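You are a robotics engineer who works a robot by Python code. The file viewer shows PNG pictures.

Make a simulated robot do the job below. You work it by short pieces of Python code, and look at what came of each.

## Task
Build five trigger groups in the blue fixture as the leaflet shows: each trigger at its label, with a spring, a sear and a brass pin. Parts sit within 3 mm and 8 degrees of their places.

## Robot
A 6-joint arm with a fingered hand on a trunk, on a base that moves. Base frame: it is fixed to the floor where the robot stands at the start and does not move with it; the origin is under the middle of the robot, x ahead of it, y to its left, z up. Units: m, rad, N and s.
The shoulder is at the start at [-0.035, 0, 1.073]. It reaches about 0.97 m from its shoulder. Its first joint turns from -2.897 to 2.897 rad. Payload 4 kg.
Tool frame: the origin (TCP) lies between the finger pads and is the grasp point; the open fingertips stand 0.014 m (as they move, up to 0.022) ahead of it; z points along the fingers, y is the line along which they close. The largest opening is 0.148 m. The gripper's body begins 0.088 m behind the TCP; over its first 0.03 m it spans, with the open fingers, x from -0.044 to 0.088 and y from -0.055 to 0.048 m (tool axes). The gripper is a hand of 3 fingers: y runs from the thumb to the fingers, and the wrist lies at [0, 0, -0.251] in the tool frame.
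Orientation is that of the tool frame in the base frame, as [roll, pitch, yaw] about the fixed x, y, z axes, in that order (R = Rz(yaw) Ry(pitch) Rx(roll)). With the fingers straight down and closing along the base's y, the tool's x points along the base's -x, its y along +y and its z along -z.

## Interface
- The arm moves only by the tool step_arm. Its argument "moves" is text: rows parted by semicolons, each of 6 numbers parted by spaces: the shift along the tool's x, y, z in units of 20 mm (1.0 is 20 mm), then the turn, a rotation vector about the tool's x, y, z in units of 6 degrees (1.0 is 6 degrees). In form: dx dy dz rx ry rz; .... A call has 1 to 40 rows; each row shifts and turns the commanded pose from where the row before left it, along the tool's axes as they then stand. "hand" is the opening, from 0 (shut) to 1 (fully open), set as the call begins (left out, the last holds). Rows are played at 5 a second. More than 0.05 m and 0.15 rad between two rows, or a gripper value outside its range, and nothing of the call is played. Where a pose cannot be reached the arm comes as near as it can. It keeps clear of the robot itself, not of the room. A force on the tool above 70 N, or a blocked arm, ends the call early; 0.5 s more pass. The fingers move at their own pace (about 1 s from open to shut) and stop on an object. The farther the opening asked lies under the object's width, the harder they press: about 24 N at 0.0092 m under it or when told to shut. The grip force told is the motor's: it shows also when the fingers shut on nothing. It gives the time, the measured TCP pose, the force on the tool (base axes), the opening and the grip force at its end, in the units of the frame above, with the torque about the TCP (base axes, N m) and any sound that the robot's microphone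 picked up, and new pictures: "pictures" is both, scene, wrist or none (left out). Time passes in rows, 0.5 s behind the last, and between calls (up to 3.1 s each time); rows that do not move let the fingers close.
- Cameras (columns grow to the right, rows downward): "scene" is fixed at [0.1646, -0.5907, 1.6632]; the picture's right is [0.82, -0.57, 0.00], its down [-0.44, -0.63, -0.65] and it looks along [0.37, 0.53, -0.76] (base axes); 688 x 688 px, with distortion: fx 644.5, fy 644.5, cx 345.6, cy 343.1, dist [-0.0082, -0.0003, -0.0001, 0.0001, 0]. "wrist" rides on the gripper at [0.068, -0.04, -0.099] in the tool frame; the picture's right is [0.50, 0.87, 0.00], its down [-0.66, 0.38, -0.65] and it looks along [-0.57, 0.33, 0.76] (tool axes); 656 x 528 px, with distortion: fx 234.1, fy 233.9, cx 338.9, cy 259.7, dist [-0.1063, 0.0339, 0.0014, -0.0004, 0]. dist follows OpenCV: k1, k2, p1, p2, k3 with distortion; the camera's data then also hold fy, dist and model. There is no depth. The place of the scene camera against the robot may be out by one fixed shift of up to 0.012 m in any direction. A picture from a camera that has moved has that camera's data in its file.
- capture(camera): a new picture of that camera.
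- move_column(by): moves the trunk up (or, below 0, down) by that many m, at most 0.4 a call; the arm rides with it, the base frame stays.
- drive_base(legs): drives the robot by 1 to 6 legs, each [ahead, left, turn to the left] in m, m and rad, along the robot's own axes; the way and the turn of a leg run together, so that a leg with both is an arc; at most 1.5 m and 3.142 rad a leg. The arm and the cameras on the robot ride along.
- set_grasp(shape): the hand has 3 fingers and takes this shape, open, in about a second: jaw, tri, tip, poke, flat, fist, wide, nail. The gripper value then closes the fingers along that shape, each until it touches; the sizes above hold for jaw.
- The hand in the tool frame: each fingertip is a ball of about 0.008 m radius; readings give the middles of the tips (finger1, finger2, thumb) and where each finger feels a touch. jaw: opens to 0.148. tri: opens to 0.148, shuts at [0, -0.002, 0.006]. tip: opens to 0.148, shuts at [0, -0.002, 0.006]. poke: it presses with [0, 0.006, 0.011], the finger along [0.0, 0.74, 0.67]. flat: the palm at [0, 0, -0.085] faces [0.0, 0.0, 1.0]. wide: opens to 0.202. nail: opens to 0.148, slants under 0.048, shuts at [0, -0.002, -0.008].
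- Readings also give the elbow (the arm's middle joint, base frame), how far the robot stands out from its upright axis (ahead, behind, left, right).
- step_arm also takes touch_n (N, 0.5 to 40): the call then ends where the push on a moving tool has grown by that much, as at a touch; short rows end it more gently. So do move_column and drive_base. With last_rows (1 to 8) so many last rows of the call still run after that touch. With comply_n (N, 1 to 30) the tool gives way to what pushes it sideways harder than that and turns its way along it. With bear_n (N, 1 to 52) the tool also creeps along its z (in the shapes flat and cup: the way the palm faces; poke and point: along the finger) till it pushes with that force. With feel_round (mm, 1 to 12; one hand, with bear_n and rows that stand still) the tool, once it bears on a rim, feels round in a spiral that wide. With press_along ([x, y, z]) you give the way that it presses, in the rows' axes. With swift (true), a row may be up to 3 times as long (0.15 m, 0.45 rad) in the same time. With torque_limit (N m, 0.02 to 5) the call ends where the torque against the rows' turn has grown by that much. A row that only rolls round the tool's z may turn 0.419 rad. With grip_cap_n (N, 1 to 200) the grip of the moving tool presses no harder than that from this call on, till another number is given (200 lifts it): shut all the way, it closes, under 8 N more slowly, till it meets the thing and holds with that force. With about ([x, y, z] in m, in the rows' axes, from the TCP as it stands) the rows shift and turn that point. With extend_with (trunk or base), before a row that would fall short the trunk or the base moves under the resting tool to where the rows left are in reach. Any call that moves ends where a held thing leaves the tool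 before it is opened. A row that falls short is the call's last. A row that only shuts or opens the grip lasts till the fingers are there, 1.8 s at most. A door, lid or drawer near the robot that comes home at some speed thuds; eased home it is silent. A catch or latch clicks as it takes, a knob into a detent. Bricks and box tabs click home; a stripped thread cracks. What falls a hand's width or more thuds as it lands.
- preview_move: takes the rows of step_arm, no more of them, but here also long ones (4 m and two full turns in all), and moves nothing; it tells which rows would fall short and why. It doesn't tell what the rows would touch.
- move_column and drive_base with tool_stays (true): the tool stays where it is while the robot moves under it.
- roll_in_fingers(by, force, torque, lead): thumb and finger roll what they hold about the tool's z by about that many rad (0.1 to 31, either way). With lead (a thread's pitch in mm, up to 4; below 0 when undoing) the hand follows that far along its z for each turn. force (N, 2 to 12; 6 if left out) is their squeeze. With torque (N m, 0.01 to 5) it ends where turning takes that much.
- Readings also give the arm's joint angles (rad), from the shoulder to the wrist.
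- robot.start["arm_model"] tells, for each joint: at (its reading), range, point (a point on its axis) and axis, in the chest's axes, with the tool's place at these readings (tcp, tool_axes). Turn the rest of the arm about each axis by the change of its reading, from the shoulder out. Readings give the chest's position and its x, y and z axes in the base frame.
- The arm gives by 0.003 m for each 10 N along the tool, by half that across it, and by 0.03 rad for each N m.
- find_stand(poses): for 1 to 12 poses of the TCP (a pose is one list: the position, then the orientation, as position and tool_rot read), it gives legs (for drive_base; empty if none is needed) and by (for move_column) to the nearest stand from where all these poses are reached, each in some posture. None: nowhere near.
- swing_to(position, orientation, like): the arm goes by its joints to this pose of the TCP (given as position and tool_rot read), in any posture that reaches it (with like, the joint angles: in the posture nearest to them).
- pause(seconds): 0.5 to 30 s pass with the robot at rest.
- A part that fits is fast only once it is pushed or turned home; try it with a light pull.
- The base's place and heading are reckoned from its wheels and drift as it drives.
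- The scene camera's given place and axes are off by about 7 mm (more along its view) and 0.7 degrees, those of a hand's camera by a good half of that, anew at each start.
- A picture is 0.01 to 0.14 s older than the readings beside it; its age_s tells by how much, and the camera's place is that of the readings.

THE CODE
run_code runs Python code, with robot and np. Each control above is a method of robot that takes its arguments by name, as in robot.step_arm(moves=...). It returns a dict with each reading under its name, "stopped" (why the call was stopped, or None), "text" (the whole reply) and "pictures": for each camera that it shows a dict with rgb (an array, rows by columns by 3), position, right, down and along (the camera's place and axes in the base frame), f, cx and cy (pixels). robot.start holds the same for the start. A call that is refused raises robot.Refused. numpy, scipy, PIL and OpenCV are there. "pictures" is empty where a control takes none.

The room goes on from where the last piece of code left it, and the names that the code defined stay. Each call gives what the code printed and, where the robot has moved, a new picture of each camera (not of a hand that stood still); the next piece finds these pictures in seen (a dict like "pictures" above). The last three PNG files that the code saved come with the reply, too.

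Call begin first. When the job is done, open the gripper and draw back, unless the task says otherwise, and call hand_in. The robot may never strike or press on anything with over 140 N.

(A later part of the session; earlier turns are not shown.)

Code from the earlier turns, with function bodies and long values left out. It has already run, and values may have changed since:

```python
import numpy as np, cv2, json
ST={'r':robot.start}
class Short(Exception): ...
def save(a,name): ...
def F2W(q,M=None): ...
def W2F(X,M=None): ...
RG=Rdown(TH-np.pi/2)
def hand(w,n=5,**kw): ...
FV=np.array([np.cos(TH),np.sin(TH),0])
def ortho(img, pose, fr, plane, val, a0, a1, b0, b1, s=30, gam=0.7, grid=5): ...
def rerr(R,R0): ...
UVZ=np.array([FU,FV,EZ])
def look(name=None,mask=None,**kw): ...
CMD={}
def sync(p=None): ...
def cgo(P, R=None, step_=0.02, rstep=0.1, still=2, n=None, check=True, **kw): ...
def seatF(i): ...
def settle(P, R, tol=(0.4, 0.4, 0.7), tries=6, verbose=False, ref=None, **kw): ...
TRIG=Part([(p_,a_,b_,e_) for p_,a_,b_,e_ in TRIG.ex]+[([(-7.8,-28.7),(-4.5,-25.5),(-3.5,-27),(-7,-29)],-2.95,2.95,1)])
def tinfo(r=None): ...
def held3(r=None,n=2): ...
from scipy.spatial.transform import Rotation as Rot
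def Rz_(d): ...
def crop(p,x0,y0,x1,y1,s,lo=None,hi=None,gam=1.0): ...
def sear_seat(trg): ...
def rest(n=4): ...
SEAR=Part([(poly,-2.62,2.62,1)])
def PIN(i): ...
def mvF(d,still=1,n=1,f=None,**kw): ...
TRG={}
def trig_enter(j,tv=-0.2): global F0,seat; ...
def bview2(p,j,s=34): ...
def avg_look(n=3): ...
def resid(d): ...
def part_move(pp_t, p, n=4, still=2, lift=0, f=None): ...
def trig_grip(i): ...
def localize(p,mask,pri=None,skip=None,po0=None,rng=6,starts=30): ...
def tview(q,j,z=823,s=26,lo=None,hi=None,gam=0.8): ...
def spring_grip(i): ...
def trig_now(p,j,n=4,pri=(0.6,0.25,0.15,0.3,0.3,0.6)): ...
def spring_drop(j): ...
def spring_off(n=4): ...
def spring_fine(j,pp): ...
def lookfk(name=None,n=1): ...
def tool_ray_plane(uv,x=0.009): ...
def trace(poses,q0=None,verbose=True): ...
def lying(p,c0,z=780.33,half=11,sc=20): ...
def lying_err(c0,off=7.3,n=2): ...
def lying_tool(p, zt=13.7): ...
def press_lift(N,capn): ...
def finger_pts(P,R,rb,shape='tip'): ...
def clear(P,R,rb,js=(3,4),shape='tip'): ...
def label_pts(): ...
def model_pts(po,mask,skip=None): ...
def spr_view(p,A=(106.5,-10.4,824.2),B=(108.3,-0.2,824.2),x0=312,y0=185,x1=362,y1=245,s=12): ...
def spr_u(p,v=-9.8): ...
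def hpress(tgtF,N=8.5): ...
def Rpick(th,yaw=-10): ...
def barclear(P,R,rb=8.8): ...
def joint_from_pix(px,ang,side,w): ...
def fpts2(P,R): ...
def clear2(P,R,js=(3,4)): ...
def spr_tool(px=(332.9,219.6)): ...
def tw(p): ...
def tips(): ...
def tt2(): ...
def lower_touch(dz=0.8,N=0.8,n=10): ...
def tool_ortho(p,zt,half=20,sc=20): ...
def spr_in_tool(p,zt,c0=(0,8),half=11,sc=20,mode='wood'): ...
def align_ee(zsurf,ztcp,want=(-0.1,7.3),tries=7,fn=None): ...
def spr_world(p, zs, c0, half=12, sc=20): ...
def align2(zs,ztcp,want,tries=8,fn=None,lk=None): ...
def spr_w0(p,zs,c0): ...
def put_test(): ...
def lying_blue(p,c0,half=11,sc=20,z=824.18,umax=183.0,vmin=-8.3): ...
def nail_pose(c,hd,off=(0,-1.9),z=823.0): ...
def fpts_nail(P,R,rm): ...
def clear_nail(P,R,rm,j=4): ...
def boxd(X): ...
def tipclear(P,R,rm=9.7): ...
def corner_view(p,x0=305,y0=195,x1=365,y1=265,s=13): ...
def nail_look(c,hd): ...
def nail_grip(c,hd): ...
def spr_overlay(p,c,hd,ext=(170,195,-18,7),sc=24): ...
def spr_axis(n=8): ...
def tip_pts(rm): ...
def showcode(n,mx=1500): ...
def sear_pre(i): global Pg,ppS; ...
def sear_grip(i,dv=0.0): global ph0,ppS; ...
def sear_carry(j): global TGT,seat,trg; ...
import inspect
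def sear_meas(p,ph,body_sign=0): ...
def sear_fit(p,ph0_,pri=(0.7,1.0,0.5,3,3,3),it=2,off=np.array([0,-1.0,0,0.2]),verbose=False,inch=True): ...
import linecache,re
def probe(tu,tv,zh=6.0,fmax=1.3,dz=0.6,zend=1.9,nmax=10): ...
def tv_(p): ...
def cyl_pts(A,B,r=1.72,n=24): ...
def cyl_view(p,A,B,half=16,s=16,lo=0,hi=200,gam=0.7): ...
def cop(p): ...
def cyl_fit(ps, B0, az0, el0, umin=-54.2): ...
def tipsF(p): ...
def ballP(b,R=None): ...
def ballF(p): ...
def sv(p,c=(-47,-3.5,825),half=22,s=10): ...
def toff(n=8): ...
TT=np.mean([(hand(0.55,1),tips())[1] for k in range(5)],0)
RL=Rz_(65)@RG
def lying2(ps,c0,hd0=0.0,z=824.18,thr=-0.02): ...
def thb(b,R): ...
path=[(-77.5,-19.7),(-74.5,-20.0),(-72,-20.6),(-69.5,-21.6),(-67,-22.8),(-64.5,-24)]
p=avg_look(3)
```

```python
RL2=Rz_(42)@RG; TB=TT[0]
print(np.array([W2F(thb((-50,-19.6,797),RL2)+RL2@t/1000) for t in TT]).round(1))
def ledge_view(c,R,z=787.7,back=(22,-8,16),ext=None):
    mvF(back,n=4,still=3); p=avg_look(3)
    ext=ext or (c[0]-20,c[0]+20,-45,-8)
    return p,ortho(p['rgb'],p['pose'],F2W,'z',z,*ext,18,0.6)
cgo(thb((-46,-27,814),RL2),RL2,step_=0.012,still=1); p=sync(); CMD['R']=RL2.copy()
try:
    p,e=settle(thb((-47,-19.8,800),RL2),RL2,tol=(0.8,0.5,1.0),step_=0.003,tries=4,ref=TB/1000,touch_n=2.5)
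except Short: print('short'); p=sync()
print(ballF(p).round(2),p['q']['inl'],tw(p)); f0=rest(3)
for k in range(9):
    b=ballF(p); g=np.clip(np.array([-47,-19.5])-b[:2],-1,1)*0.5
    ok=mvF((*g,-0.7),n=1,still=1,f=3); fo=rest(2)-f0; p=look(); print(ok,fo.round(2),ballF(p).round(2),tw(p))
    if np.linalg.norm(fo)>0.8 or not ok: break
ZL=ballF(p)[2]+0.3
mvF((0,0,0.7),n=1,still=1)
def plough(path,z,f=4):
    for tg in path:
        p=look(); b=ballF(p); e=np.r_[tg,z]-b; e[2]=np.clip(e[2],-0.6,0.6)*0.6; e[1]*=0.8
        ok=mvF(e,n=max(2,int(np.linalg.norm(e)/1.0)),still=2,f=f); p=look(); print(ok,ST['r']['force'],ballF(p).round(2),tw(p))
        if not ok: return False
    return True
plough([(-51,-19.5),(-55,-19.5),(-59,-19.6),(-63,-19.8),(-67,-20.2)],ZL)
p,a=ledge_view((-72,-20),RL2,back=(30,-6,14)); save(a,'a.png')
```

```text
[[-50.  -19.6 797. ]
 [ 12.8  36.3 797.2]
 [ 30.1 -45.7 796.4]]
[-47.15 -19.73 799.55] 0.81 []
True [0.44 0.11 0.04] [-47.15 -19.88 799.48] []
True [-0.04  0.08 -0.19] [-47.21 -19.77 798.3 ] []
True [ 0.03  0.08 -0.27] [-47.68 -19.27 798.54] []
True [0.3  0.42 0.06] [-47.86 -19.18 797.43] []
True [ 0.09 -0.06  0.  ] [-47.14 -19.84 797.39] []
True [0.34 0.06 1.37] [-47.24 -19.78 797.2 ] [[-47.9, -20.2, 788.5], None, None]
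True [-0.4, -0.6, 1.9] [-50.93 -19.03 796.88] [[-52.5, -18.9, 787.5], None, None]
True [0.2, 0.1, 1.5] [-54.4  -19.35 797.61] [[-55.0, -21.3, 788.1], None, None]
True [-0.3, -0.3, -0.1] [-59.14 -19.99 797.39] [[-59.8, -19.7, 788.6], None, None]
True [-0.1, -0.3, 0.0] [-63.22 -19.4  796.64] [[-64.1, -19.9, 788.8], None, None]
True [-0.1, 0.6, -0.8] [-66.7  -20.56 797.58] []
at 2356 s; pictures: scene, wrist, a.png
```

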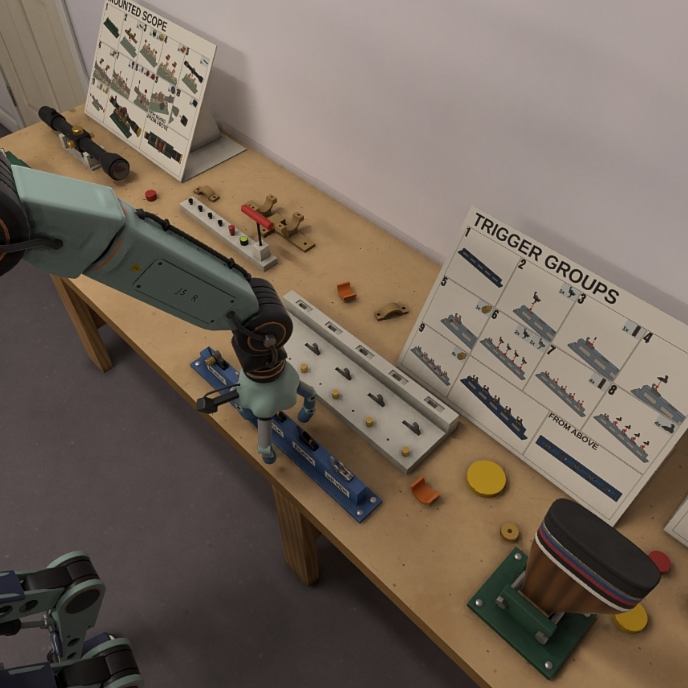

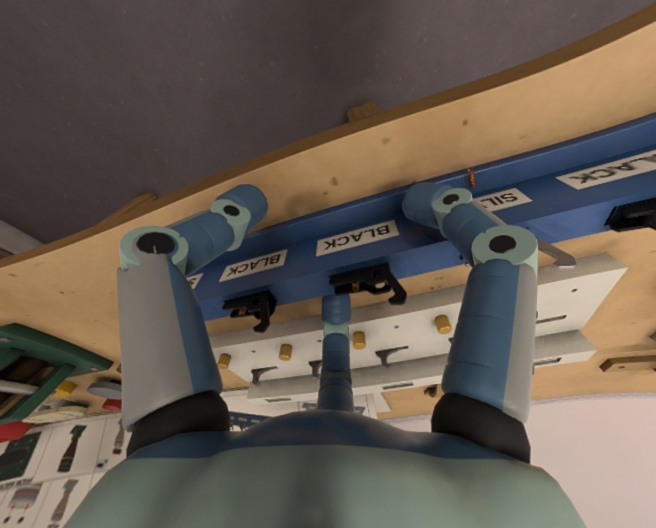

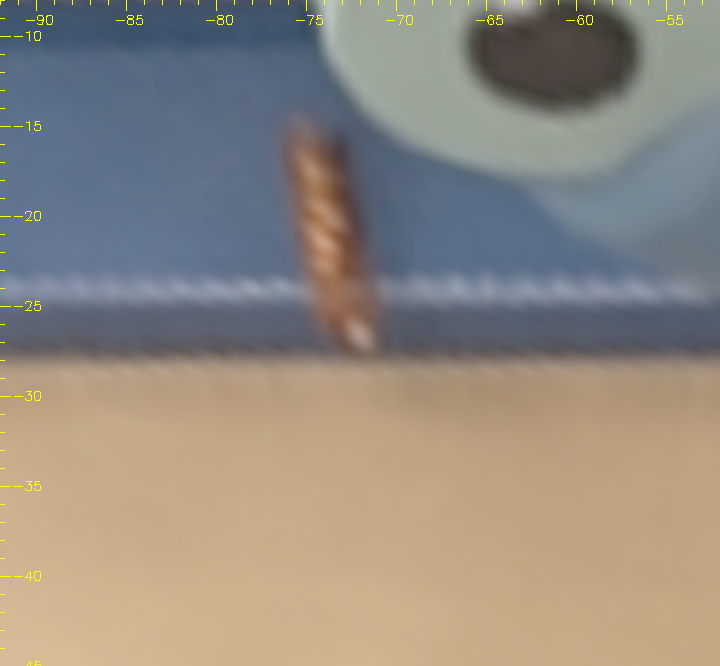

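```python
def to_start(u,v,z,R):
    cgo(thb((u+3,v-2,z+6),R),R,step_=0.008,still=1); sync(); CMD['R']=R.copy()
    p,e=settle(thb((u,v,z+1.5),R),R,tol=(1.2,0.6,1.0),step_=0.003,tries=3,ref=TB/1000,touch_n=3); return p
p=to_start(-62,-21.5,ZL,RL2)
plough([(-66,-21.6),(-70,-22.0),(-74,-22.4),(-77.5,-22.8),(-80,-23.0)],ZL)
p,a=ledge_view((-85,-20),RL2,back=(32,-6,14)); save(a,'a.png')
```

```text
True [0.8, 0.3, 0.6] [-65.81 -21.42 798.15] []
True [0.2, 0.7, 0.1] [-70.13 -20.85 798.2 ] []
True [-0.3, 0.1, -0.8] [-73.6  -22.44 798.19] []
True [-0.8, 0.3, -0.1] [-77.6  -23.21 797.71] []
True [0.9, -0.9, 1.6] [-79.73 -23.14 797.24] [[-80.4, -22.4, 787.6], None, None]
at 2367 s; pictures: scene, wrist, a.png
```

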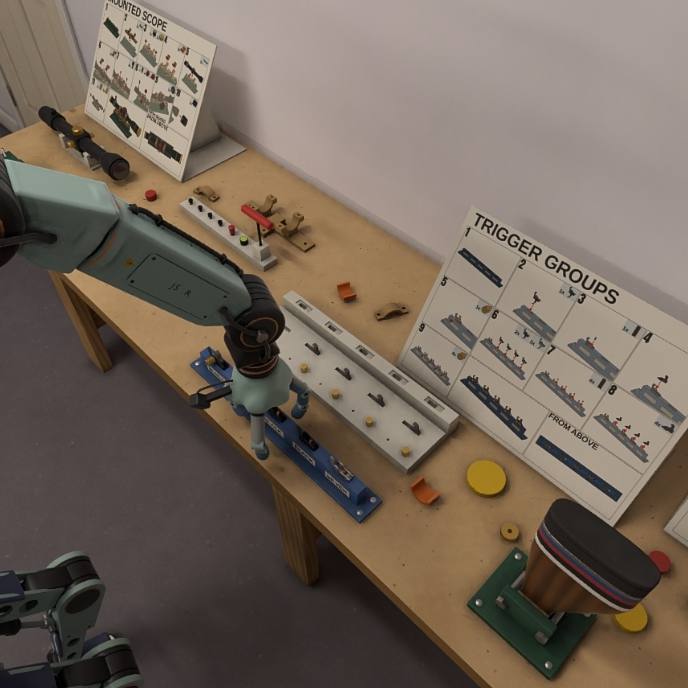

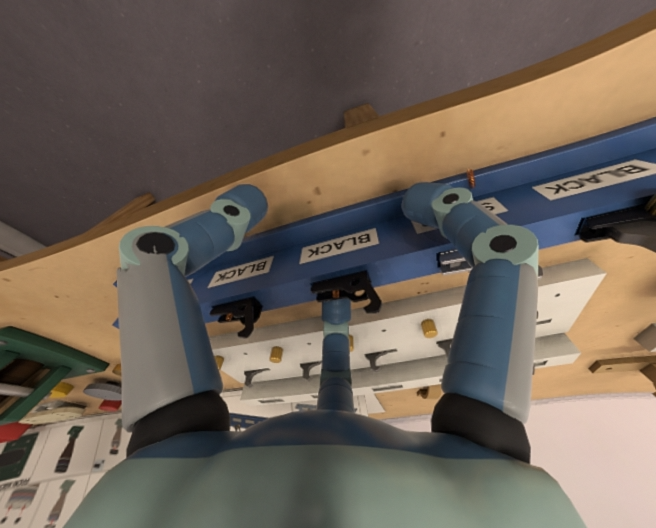

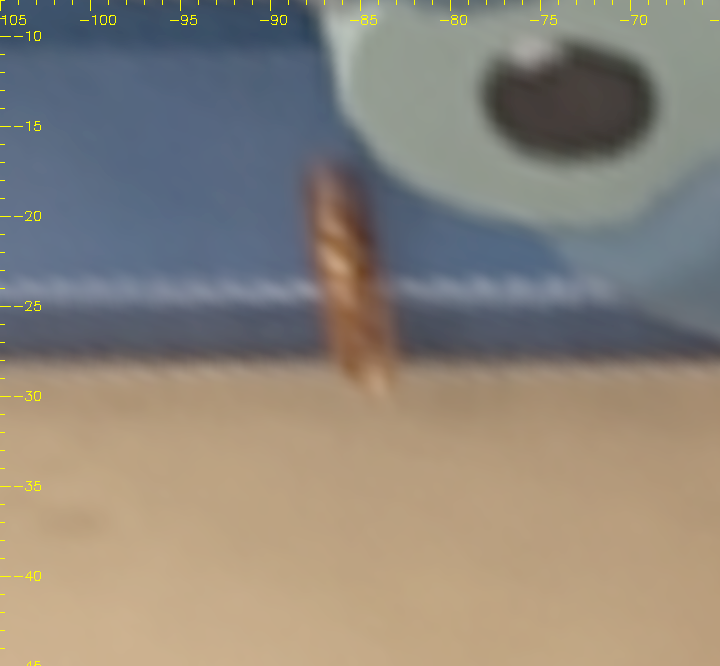

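```python
p=to_start(-74,-22.6,ZL,RL2)
plough([(-78,-22.8),(-81.5,-23.0),(-84.5,-23.2)],ZL-0.3)
p,a=ledge_view((-90,-20),RL2,z=780.33,back=(34,-8,14),ext=(-112,-70,-55,-15)); save(a,'a.png')
```

```text
True [0.9, 1.1, -0.2] [-78.96 -22.5  798.7 ] []
True [0.9, -0.4, -0.5] [-80.86 -22.95 798.65] []
True [0.3, 0.3, 0.7] [-84.74 -23.26 797.51] []
at 2376 s; pictures: scene, wrist, a.png
```

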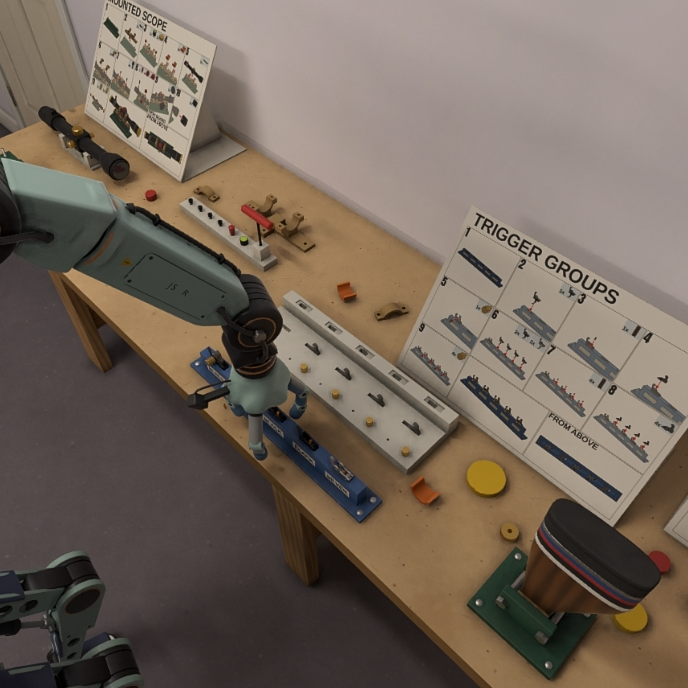

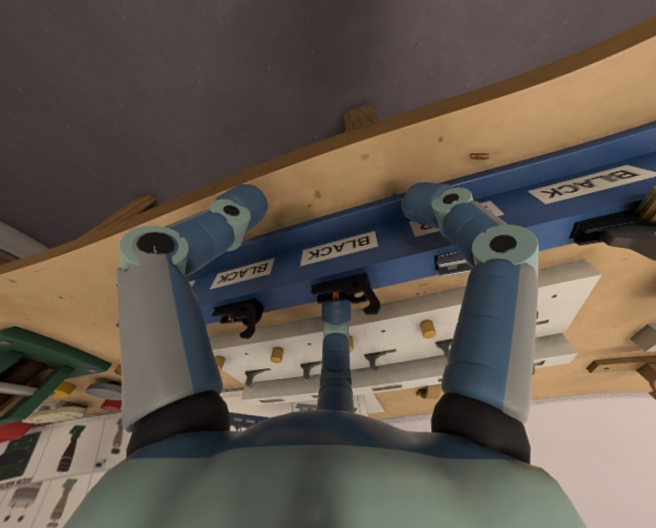

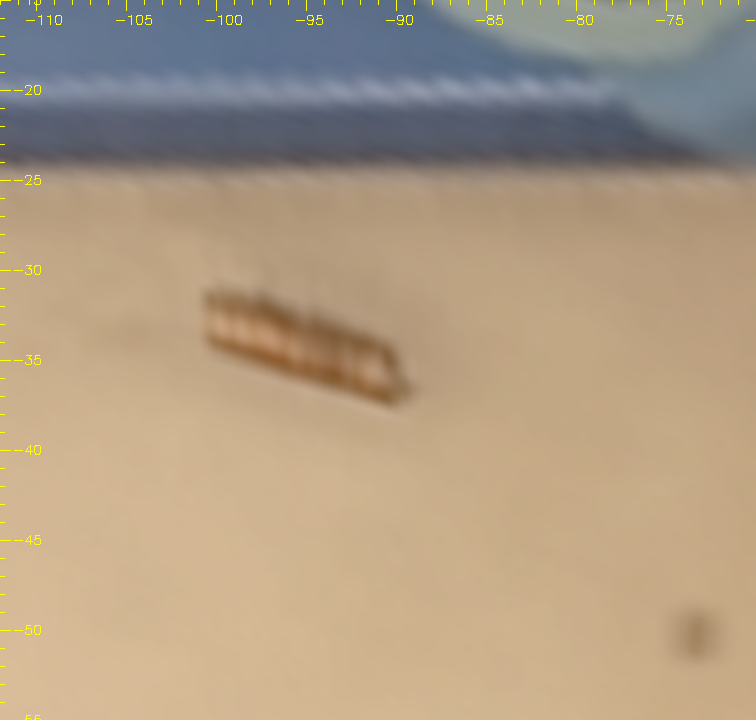

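```python
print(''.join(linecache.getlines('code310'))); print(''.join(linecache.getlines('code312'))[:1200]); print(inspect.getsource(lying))
c,ang,L,Wd,img=lying(p,(-95.2,-34.3),half=9); print(c.round(2),round(ang,1),round(L,1),round(Wd,1))
X0=np.vstack([TRIG.X[TRIG.X[:,2]>-0.5]@TRG[j][0].T/1000+TRG[j][1] for j in (0,1)]+[SEAR.X@sear_seat(TRG[0])[0].T/1000+sear_seat(TRG[0])[1]])
def ee_pose(c,hd,y=8.2,z=795.1):
    R=Rz_(hd)@RG; o=UVZ@R@np.array([0,y,0]); return F2W((c[0]-o[0],c[1]-o[1],z)),R
for hd in (-18,-14,-10):
    P_,R_=ee_pose((-95.2,-34.3),hd)
    for rm in (10,13.3):
        B,N=tip_pts(rm); Wp=P_+B@R_.T/1000
        print(hd,rm,'bar %.1f'%boxd(np.array([W2F(x) for x in Wp])).min(),'parts %.1f'%(np.linalg.norm(Wp[:,None]-X0[None],axis=2).min()*1000))
```

```text
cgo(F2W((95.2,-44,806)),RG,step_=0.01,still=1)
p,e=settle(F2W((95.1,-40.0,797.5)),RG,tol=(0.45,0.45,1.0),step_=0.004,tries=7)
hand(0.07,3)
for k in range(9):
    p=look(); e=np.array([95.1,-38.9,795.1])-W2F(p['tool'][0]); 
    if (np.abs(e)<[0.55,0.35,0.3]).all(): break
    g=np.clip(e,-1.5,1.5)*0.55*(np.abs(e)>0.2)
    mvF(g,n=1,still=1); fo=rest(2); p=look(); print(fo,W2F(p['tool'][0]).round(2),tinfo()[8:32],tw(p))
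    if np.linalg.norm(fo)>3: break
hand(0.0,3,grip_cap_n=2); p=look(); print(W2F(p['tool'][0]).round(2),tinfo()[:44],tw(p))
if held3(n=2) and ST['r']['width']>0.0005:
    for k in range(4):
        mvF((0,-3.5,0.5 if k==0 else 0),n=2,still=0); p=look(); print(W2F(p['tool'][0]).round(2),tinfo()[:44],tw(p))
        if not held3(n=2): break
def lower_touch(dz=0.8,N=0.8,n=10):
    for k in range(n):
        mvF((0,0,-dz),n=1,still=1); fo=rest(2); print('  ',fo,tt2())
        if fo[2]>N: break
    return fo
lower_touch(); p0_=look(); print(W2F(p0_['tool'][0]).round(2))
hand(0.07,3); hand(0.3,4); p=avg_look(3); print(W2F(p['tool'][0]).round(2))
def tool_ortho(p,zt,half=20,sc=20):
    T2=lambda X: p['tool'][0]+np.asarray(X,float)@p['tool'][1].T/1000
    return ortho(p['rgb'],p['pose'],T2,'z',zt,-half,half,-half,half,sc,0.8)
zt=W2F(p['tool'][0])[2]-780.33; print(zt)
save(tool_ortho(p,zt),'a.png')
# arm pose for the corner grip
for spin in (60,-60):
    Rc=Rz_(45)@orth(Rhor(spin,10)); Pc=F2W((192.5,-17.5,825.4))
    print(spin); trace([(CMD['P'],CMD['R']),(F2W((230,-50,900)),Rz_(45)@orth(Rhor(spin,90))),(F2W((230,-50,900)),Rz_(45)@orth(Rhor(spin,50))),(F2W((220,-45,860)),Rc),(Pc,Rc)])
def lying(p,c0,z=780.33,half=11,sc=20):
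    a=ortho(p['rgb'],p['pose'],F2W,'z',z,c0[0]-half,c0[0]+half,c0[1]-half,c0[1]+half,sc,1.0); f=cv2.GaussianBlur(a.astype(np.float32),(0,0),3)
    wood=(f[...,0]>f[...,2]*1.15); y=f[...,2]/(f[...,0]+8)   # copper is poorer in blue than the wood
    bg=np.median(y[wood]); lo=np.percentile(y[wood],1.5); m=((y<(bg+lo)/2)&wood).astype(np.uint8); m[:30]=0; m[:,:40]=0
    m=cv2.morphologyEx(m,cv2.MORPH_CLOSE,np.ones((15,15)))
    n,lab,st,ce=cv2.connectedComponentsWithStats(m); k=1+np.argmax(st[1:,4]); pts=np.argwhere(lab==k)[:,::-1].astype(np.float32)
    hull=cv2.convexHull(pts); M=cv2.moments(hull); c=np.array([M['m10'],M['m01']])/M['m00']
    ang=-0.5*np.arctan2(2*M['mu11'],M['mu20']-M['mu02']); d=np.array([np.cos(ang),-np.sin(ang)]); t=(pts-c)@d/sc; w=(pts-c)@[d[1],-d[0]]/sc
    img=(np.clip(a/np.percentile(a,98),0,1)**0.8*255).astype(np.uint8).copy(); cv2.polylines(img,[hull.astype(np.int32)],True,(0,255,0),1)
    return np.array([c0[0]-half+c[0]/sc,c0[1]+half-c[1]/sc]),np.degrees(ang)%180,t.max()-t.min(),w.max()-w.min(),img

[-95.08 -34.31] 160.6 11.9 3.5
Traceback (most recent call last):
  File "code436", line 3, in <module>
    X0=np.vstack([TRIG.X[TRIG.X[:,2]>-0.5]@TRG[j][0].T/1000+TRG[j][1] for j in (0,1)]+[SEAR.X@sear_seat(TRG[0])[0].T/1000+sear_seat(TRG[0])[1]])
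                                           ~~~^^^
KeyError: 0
at 2376 s; pictures: none, as the robot has not moved
```

```python
T0=seatF(0)
X0=np.vstack([TRIG.X[TRIG.X[:,2]>-0.5]@t_[0].T/1000+t_[1] for t_ in (T0,TRG[1])]+[SEAR.X@sear_seat(T0)[0].T/1000+sear_seat(T0)[1]])
def ee_pose(c,hd,y=8.2,z=795.1):
    R=Rz_(hd)@RG; o=UVZ@R@np.array([0,y,0]); return F2W((c[0]-o[0],c[1]-o[1],z)),R
for hd in (-19,-15,-10):
    P_,R_=ee_pose((-95.1,-34.3),hd)
    for rm in (10,13.3):
        B,N=tip_pts(rm); Wp=P_+B@R_.T/1000
        print(hd,rm,'bar %.1f'%boxd(np.array([W2F(x) for x in Wp])).min(),'parts %.1f'%(np.linalg.norm(Wp[:,None]-X0[None],axis=2).min()*1000))
P_,R_=ee_pose((95.1,-30.7),0)
for rm in (10,13.3):
    B,N=tip_pts(rm); Wp=P_+B@R_.T/1000; print('last time',rm,'bar %.1f'%boxd(np.array([W2F(x) for x in Wp])).min())
```

```text
-19 10 bar 5.9 parts 8.7
-19 13.3 bar 3.8 parts 6.2
-15 10 bar 7.6 parts 10.0
-15 13.3 bar 5.5 parts 7.7
-10 10 bar 9.9 parts 12.3
-10 13.3 bar 7.9 parts 10.2
last time 10 bar 11.5
last time 13.3 bar 9.9
at 2376 s; pictures: none, as the robot has not moved
```

```python
GE=np.array([0,8.2,16.3])/1000
def ee_pose(c,hd,lean=6,z=780.2):
    R=Rz_(hd)@RG; R=R@Rot.from_rotvec([np.radians(-lean),0,0]).as_matrix()
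    return F2W((c[0],c[1],z))-R@GE,R
SPc=np.array([-95.1,-34.3])
for ln in (6,-6):
    P_,R_=ee_pose(SPc,-18,ln); B,N=tip_pts(12.5); Wp=P_+B@R_.T/1000
    print(ln,W2F(P_).round(1),'bar %.1f'%boxd(np.array([W2F(x) for x in Wp])).min(),'parts %.1f'%(np.linalg.norm(Wp[:,None]-X0[None],axis=2).min()*1000),'thumb nail z %.1f'%W2F(P_+R_@np.array([0,-11,16.3])/1000)[2])
    if boxd(np.array([W2F(x) for x in Wp])).min()>7: PE,RE=P_,R_
mvF((0,0,90),n=8,still=0)
cgo(PE+np.array([0,0,0.1])-np.array(FV)*0.012,RE,step_=0.012,still=0,hand=0.06,grip_cap_n=2); hand(0.06,3)
try:
    cgo(PE+np.array([0,0,0.02])-np.array(FV)*0.01,RE,step_=0.008,still=2,touch_n=3)
except Short: print('short')
p=sync(); CMD['R']=RE.copy(); p=avg_look(3)
c,ang,L,Wd,img=lying(p,SPc,half=9); print(c.round(2),round(ang,1),round(L,1),round(Wd,1),W2F(p['tool'][0]).round(1),tinfo()); save(img,'a.png')
```

```text
6 [-98.1 -43.7 795.6] bar 9.8 parts 12.5 thumb nail z 778.2
-6 [-97.1 -40.4 797.3] bar 1.5 parts 4.2 thumb nail z 782.2
[-101.88  -43.03] 136.0 0.8 0.5 [-98.1 -53.8 814.7] t 2384.8 r [12.  12.6 13.1] w 8.6 gf 0.0 touch None
at 2385 s; pictures: scene, wrist, a.png
```

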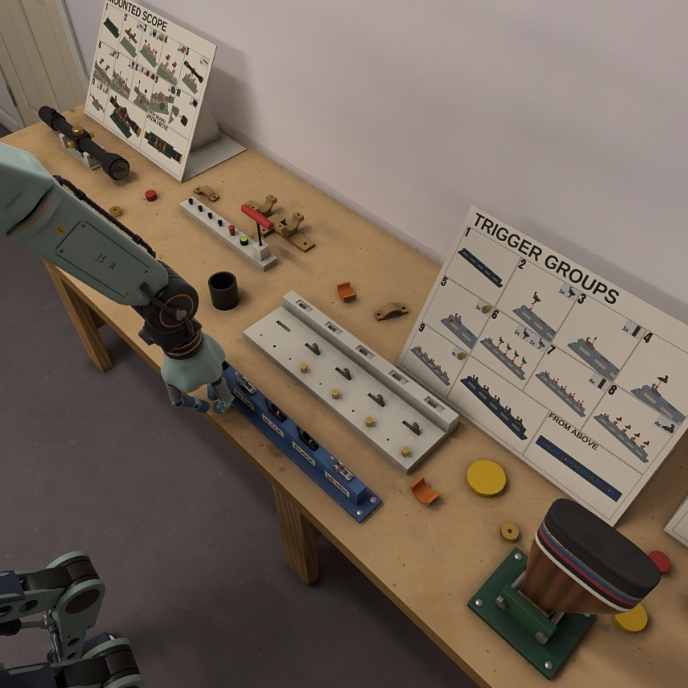

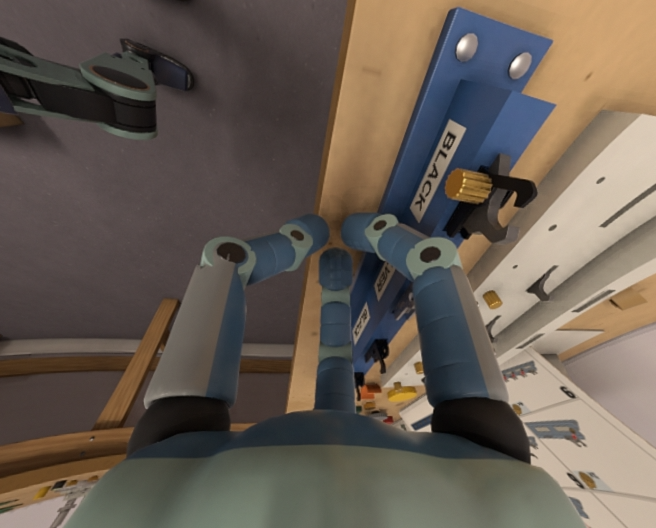

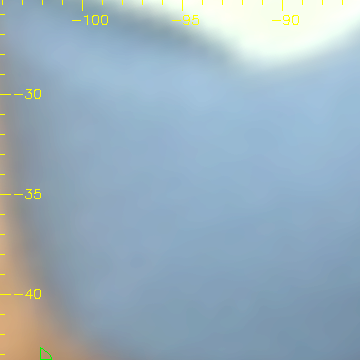

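```python
mvF((16,4,-3),n=3,still=3,f=3); p=avg_look(3)
c,ang,L,Wd,img=lying(p,SPc,half=9); print(c.round(2),round(ang,1),round(L,1),round(Wd,1),W2F(p['tool'][0]).round(1),p['q']); save(np.hstack([img,ortho(p['rgb'],p['pose'],F2W,'z',780.33,-110,-80,-43,-25,20,0.8)]),'a.png')
```

```text
[-95.27 -34.38] 160.4 10.6 3.5 [-82.3 -50.1 811.7] {'n': 499, 'inl': 0.9, 'd': [-0.9, -0.6, -0.5, 0.2, -0.1, -0.4], 'sd': [0.11, 0.08, 0.19]}
at 2386 s; pictures: scene, wrist, a.png
```

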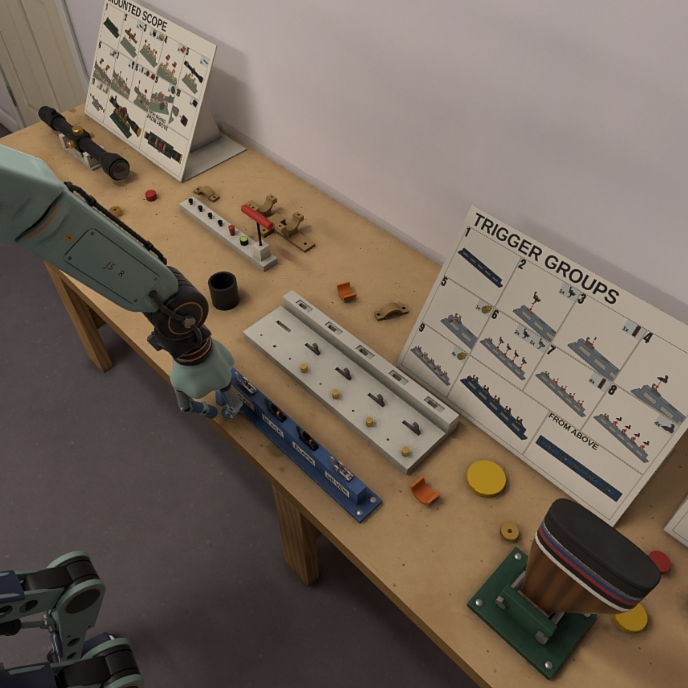

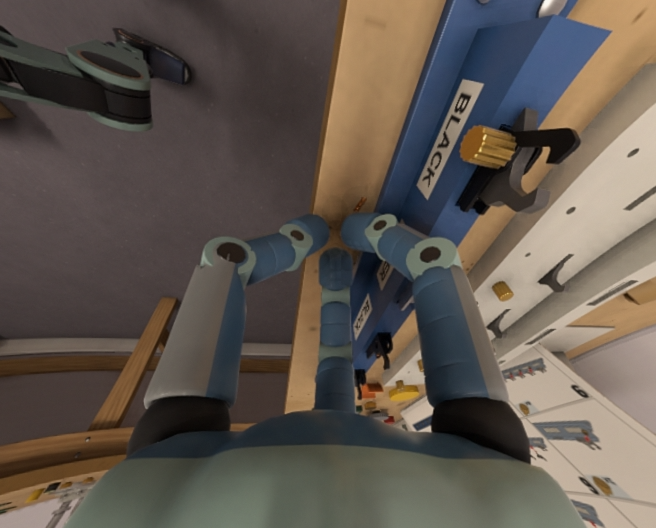

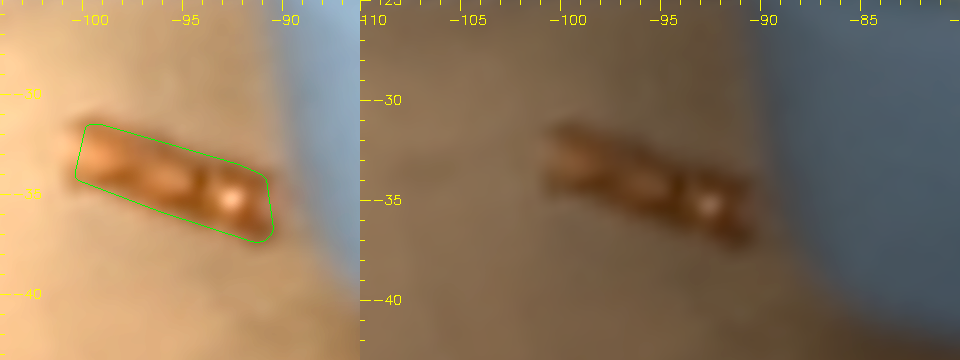

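```python
SPc=np.array([-95.3,-34.35]); PE,RE=ee_pose(SPc,-18.5,6)
def gerr(p): return F2W((*SPc,780.2))-(p['tool'][0]+p['tool'][1]@GE)
try:
    p,e=settle(PE+[0,0,0.005],RE,tol=(0.5,0.5,1.0),step_=0.004,tries=6,ref=GE,touch_n=2.5,verbose=True)
except Short: print('short'); p=sync()
f0=rest(3)
for k in range(12):
    e=UVZ@gerr(p)*1000; g=np.clip(e,-1,1)*0.55*(np.abs(e)>0.25); g[2]=-0.7
    ok=mvF(g,n=1,still=1,f=3); fo=rest(2)-f0; p=look(); print(ok,fo.round(2),(RE.T@gerr(p)*1000).round(2),tw(p))
    if np.linalg.norm(fo)>0.8 or not ok: break
p=avg_look(2); save(crop(p,310,215,375,275,12,gam=0.7),'a.png')
```

```text
e [-1.56 -0.77 -1.06] [ 2.6 -0.9  4.3] 0.91 [0.24, 0.06, 0.27]
  e [ 0.4  -0.32  0.06] [ 2.7 -1.   3.1] 0.91 [-0.26, 0.02, -0.19]
True [-0.17 -0.7  -0.07] [-0.5  -0.6   4.02] []
True [ 0.35 -0.59 -0.52] [-0.49 -0.59  4.04] []
at 2392 s; pictures: scene, wrist, a.png
```

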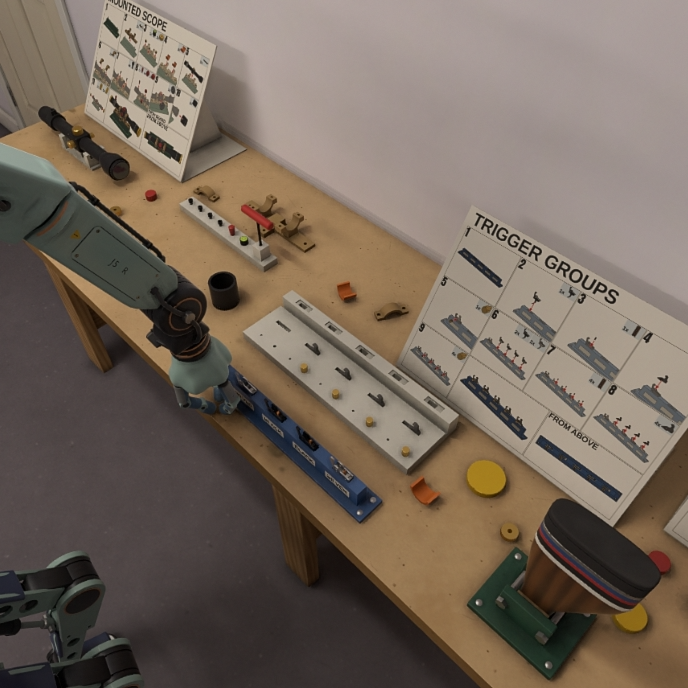

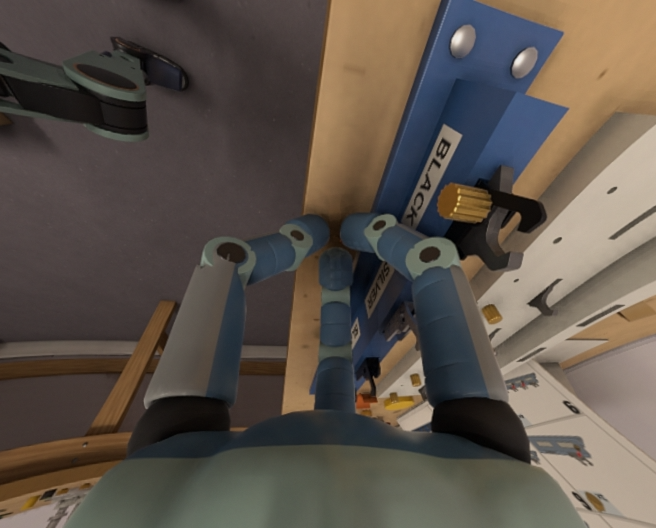

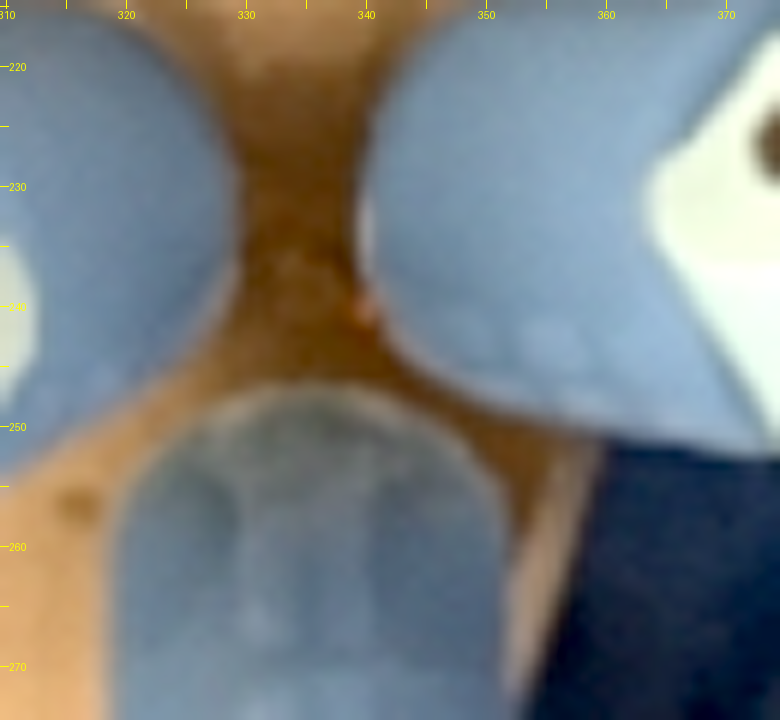

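```python
f0=rest(5)
for k in range(12):
    e=UVZ@gerr(p)*1000; g=np.clip(e,-1,1)*0.55*(np.abs(e)>0.25); g[2]=-0.7
    ok=mvF(g,n=1,still=1,f=3); fo=rest(2)-f0; p=look(); print(ok,fo.round(2),(RE.T@gerr(p)*1000).round(2),tw(p))
    if tt2() or not ok: break
p=avg_look(2); save(crop(p,310,215,375,275,12,gam=0.7),'a.png')
```

```text
True [ 0.14 -0.49  0.1 ] [ 0.89 -0.72  3.07] [[-123.0, -10.7, 823.4], None, None]
at 2395 s; pictures: scene, wrist, a.png
```

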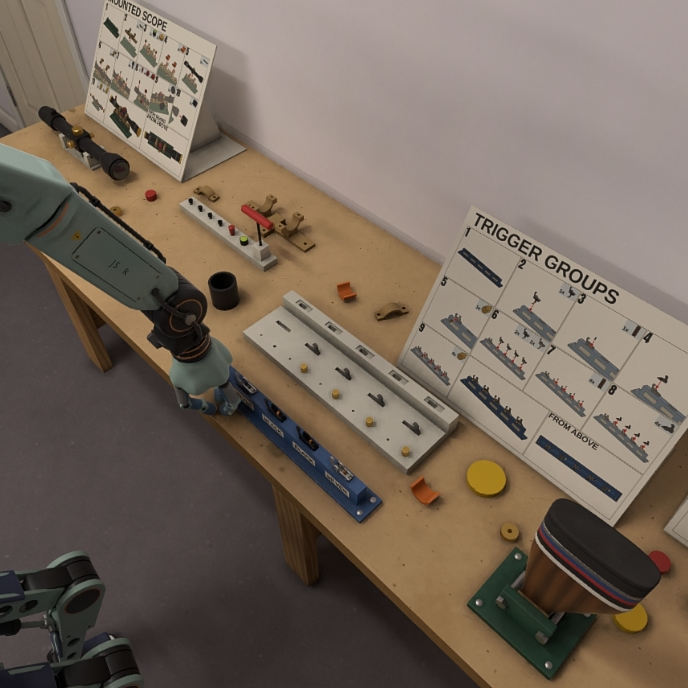

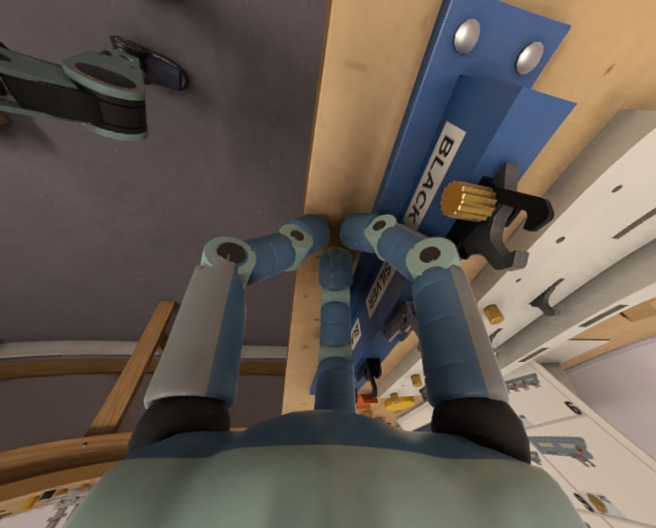

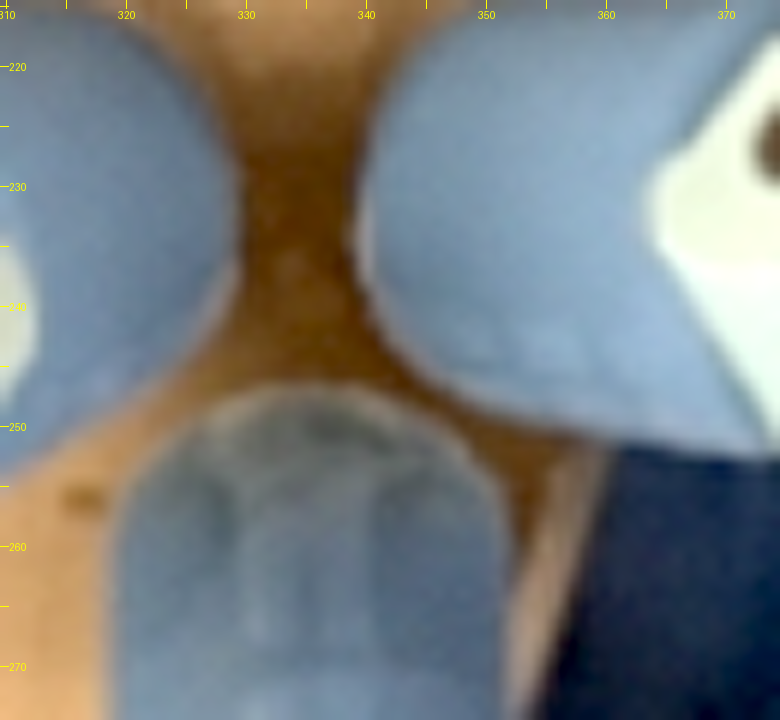

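```python
mvF((0,-1.5,2.5),n=2,still=1)
PE,RE=ee_pose(SPc,-13,7)
p=sync()
try:
    p,e=settle(PE+[0,0,0.0045],RE,tol=(0.5,0.5,1.0),step_=0.003,tries=6,ref=GE,touch_n=2.5,verbose=True)
except Short: print('short'); p=sync()
f0=rest(5)
for k in range(12):
    e=UVZ@gerr(p)*1000; g=np.clip(e,-1,1)*0.55*(np.abs(e)>0.25); g[2]=-0.7
    ok=mvF(g,n=1,still=1,f=3); fo=rest(2)-f0; p=look(); print(ok,fo.round(2),(RE.T@gerr(p)*1000).round(2),tw(p))
    if tt2() or not ok: break
p=avg_look(2); save(crop(p,310,215,375,275,12,gam=0.7),'a.png')
```

```text
e [ 0.1  -0.37  0.45] [-3.   1.1 -9.3] 0.87 [0.01, -0.26, -0.09]
True [-0.26 -0.33  0.53] [ 0.12 -0.01  3.87] []
True [ 0.05 -0.13  0.07] [-0.22 -1.46  3.58] []
True [-0.38 -0.28  0.06] [ 0.18 -0.01  2.8 ] []
True [-0.43  0.01 -0.3 ] [0.16 0.03 1.67] []
True [-0.19 -0.37 -0.1 ] [ 0.41 -0.41  0.98] []
False [-0.35 -0.22  0.31] [ 0.48 -0.03  0.94] [None, None, [-100.1, -55.5, 779.1]]
at 2406 s; pictures: scene, wrist, a.png
```

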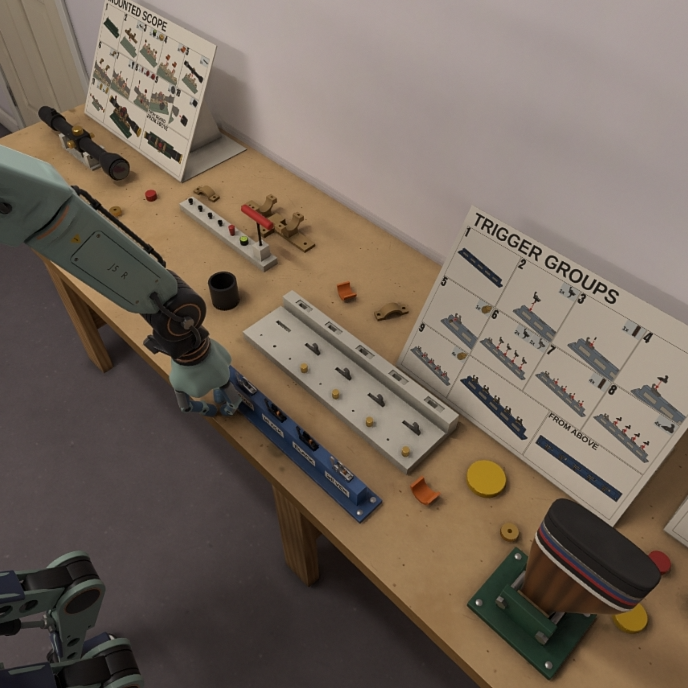

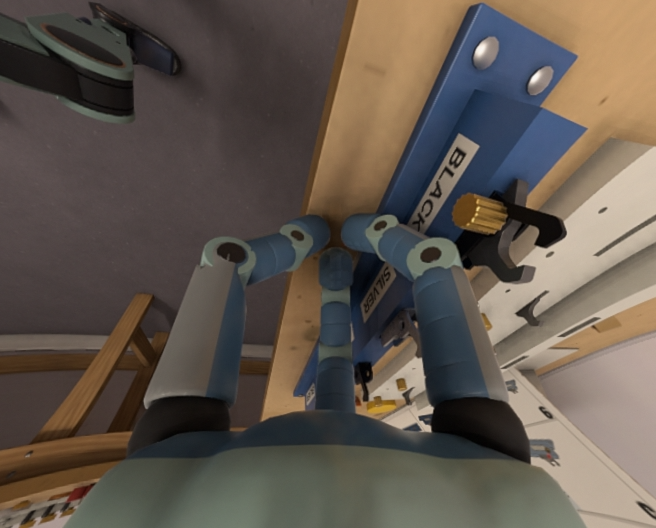

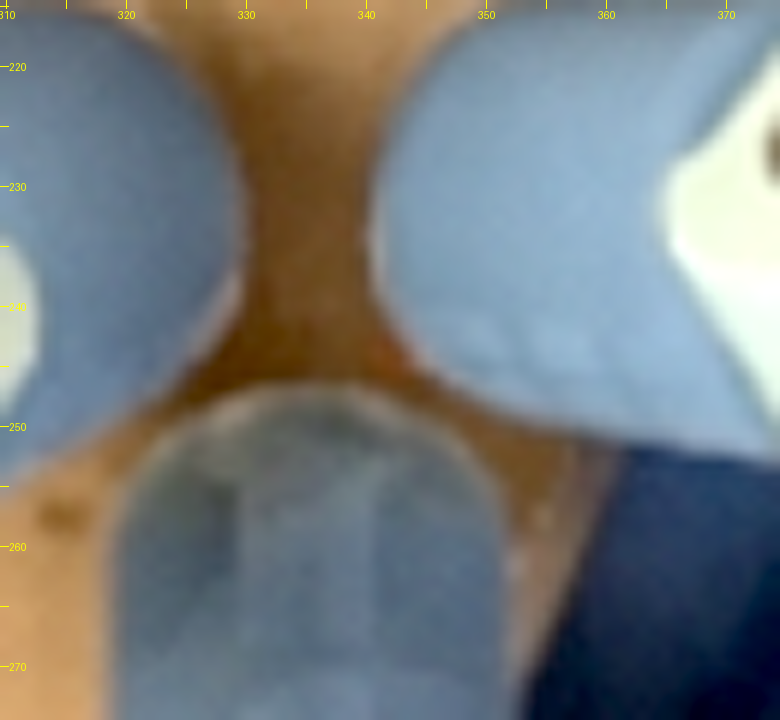

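```python
p=sync()
PE,RE=ee_pose(SPc,-13,5.5)
cgo(PE+[0,0,0.0004],RE,n=2,still=2); p=look(); print(rest(2)-f0,(RE.T@gerr(p)*1000).round(2),rerr(p['tool'][1],RE),tw(p))
for k in range(5):
    et=RE.T@gerr(p)*1000
    if abs(et[0])<0.7 and abs(et[1])<0.4 and (et[2]<0.6): break
    e=UVZ@gerr(p)*1000; g=np.clip(e,-1,1)*0.55*(np.abs(e)>0.25)
    mvF(g,n=1,still=1); fo=rest(2)-f0; p=look(); print(fo.round(2),(RE.T@gerr(p)*1000).round(2),tw(p))
    if fo[2]>3: break
hand(0.0,3,grip_cap_n=2); p=look(); print(tinfo(),tw(p))
hand(0.0,2); p=avg_look(2); print(tinfo(),tw(p)); save(crop(p,310,215,375,275,12,gam=0.7),'a.png')
```

```text
[-0.59 -0.68  1.73] [-0.6   0.26  0.29] [ 3.   2.3 -0.1] [None, None, [-100.2, -56.4, 779.8]]
t 2408.9 r [10.4 10.6  8.6] w 1.2 gf 2.3 touch [[6.2, 6.0, 15.1], [-6.1, 5.1, 14.2], None] [[-102.3, -35.0, 781.1], [-90.6, -38.7, 781.9], None]
t 2409.4 r [10.4 10.6  7. ] w 1.0 gf 1.9 touch [[6.2, 5.9, 14.8], [-5.9, 5.1, 14.1], None] [[-102.4, -35.2, 781.4], [-90.8, -38.7, 782.0], None]
at 2409 s; pictures: scene, wrist, a.png
```

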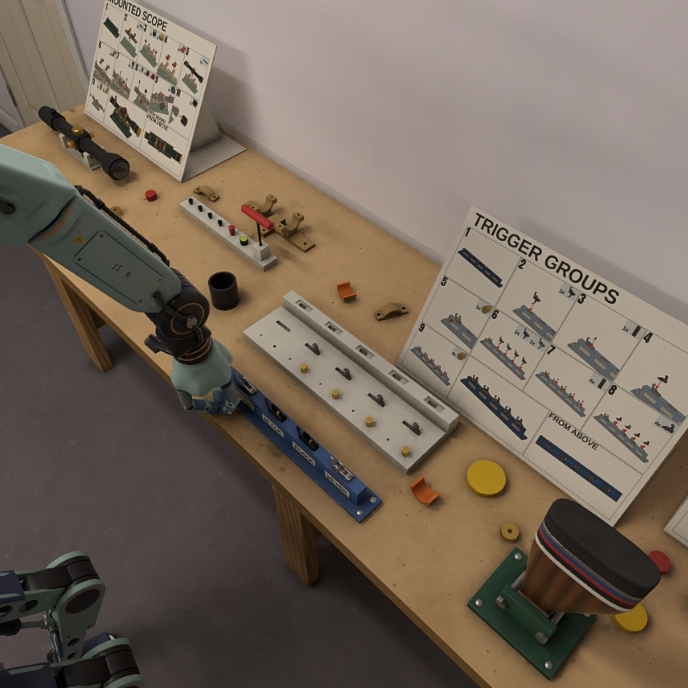

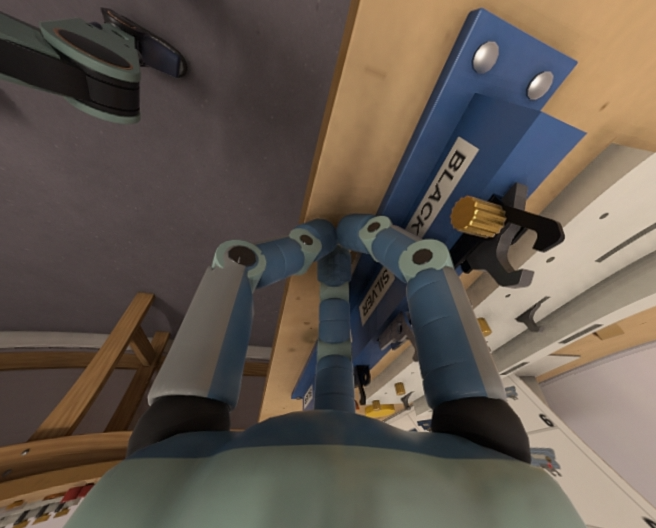

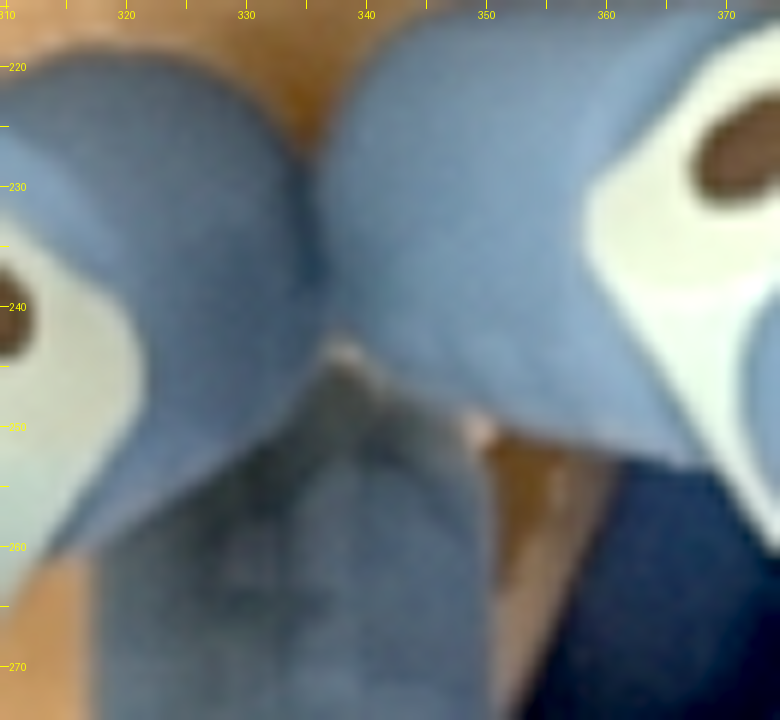

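```python
for d in [(0,-1.0,1.3),(0,-2.5,0.5),(3,-2,0)]:
    mvF(d,n=2,still=1); p=look(); print(W2F(p['tool'][0]).round(2),tinfo(),ST['r']['force'])
    if not held3(n=2): break
```

```text
[-97.45 -44.49 796.89] t 2410.4 r [10.4 10.6  7. ] w 1.0 gf 2.4 touch [[6.5, 5.3, 14.4], [-4.3, 5.8, 13.8], None] [0.3, 0.1, 1.0]
[-97.73 -46.55 797.14] t 2411.0 r [10.4 10.6  7. ] w 1.0 gf 2.0 touch [[6.4, 6.7, 13.7], [-4.6, 7.2, 14.2], None] [0.6, 0.7, -0.2]
[-94.4  -48.48 797.3 ] t 2411.7 r [10.4 10.6  7. ] w 1.0 gf 2.0 touch [[6.3, 6.2, 14.1], [-5.6, 5.2, 14.6], None] [-0.7, -0.1, 0.0]
at 2412 s; pictures: scene, wrist
```

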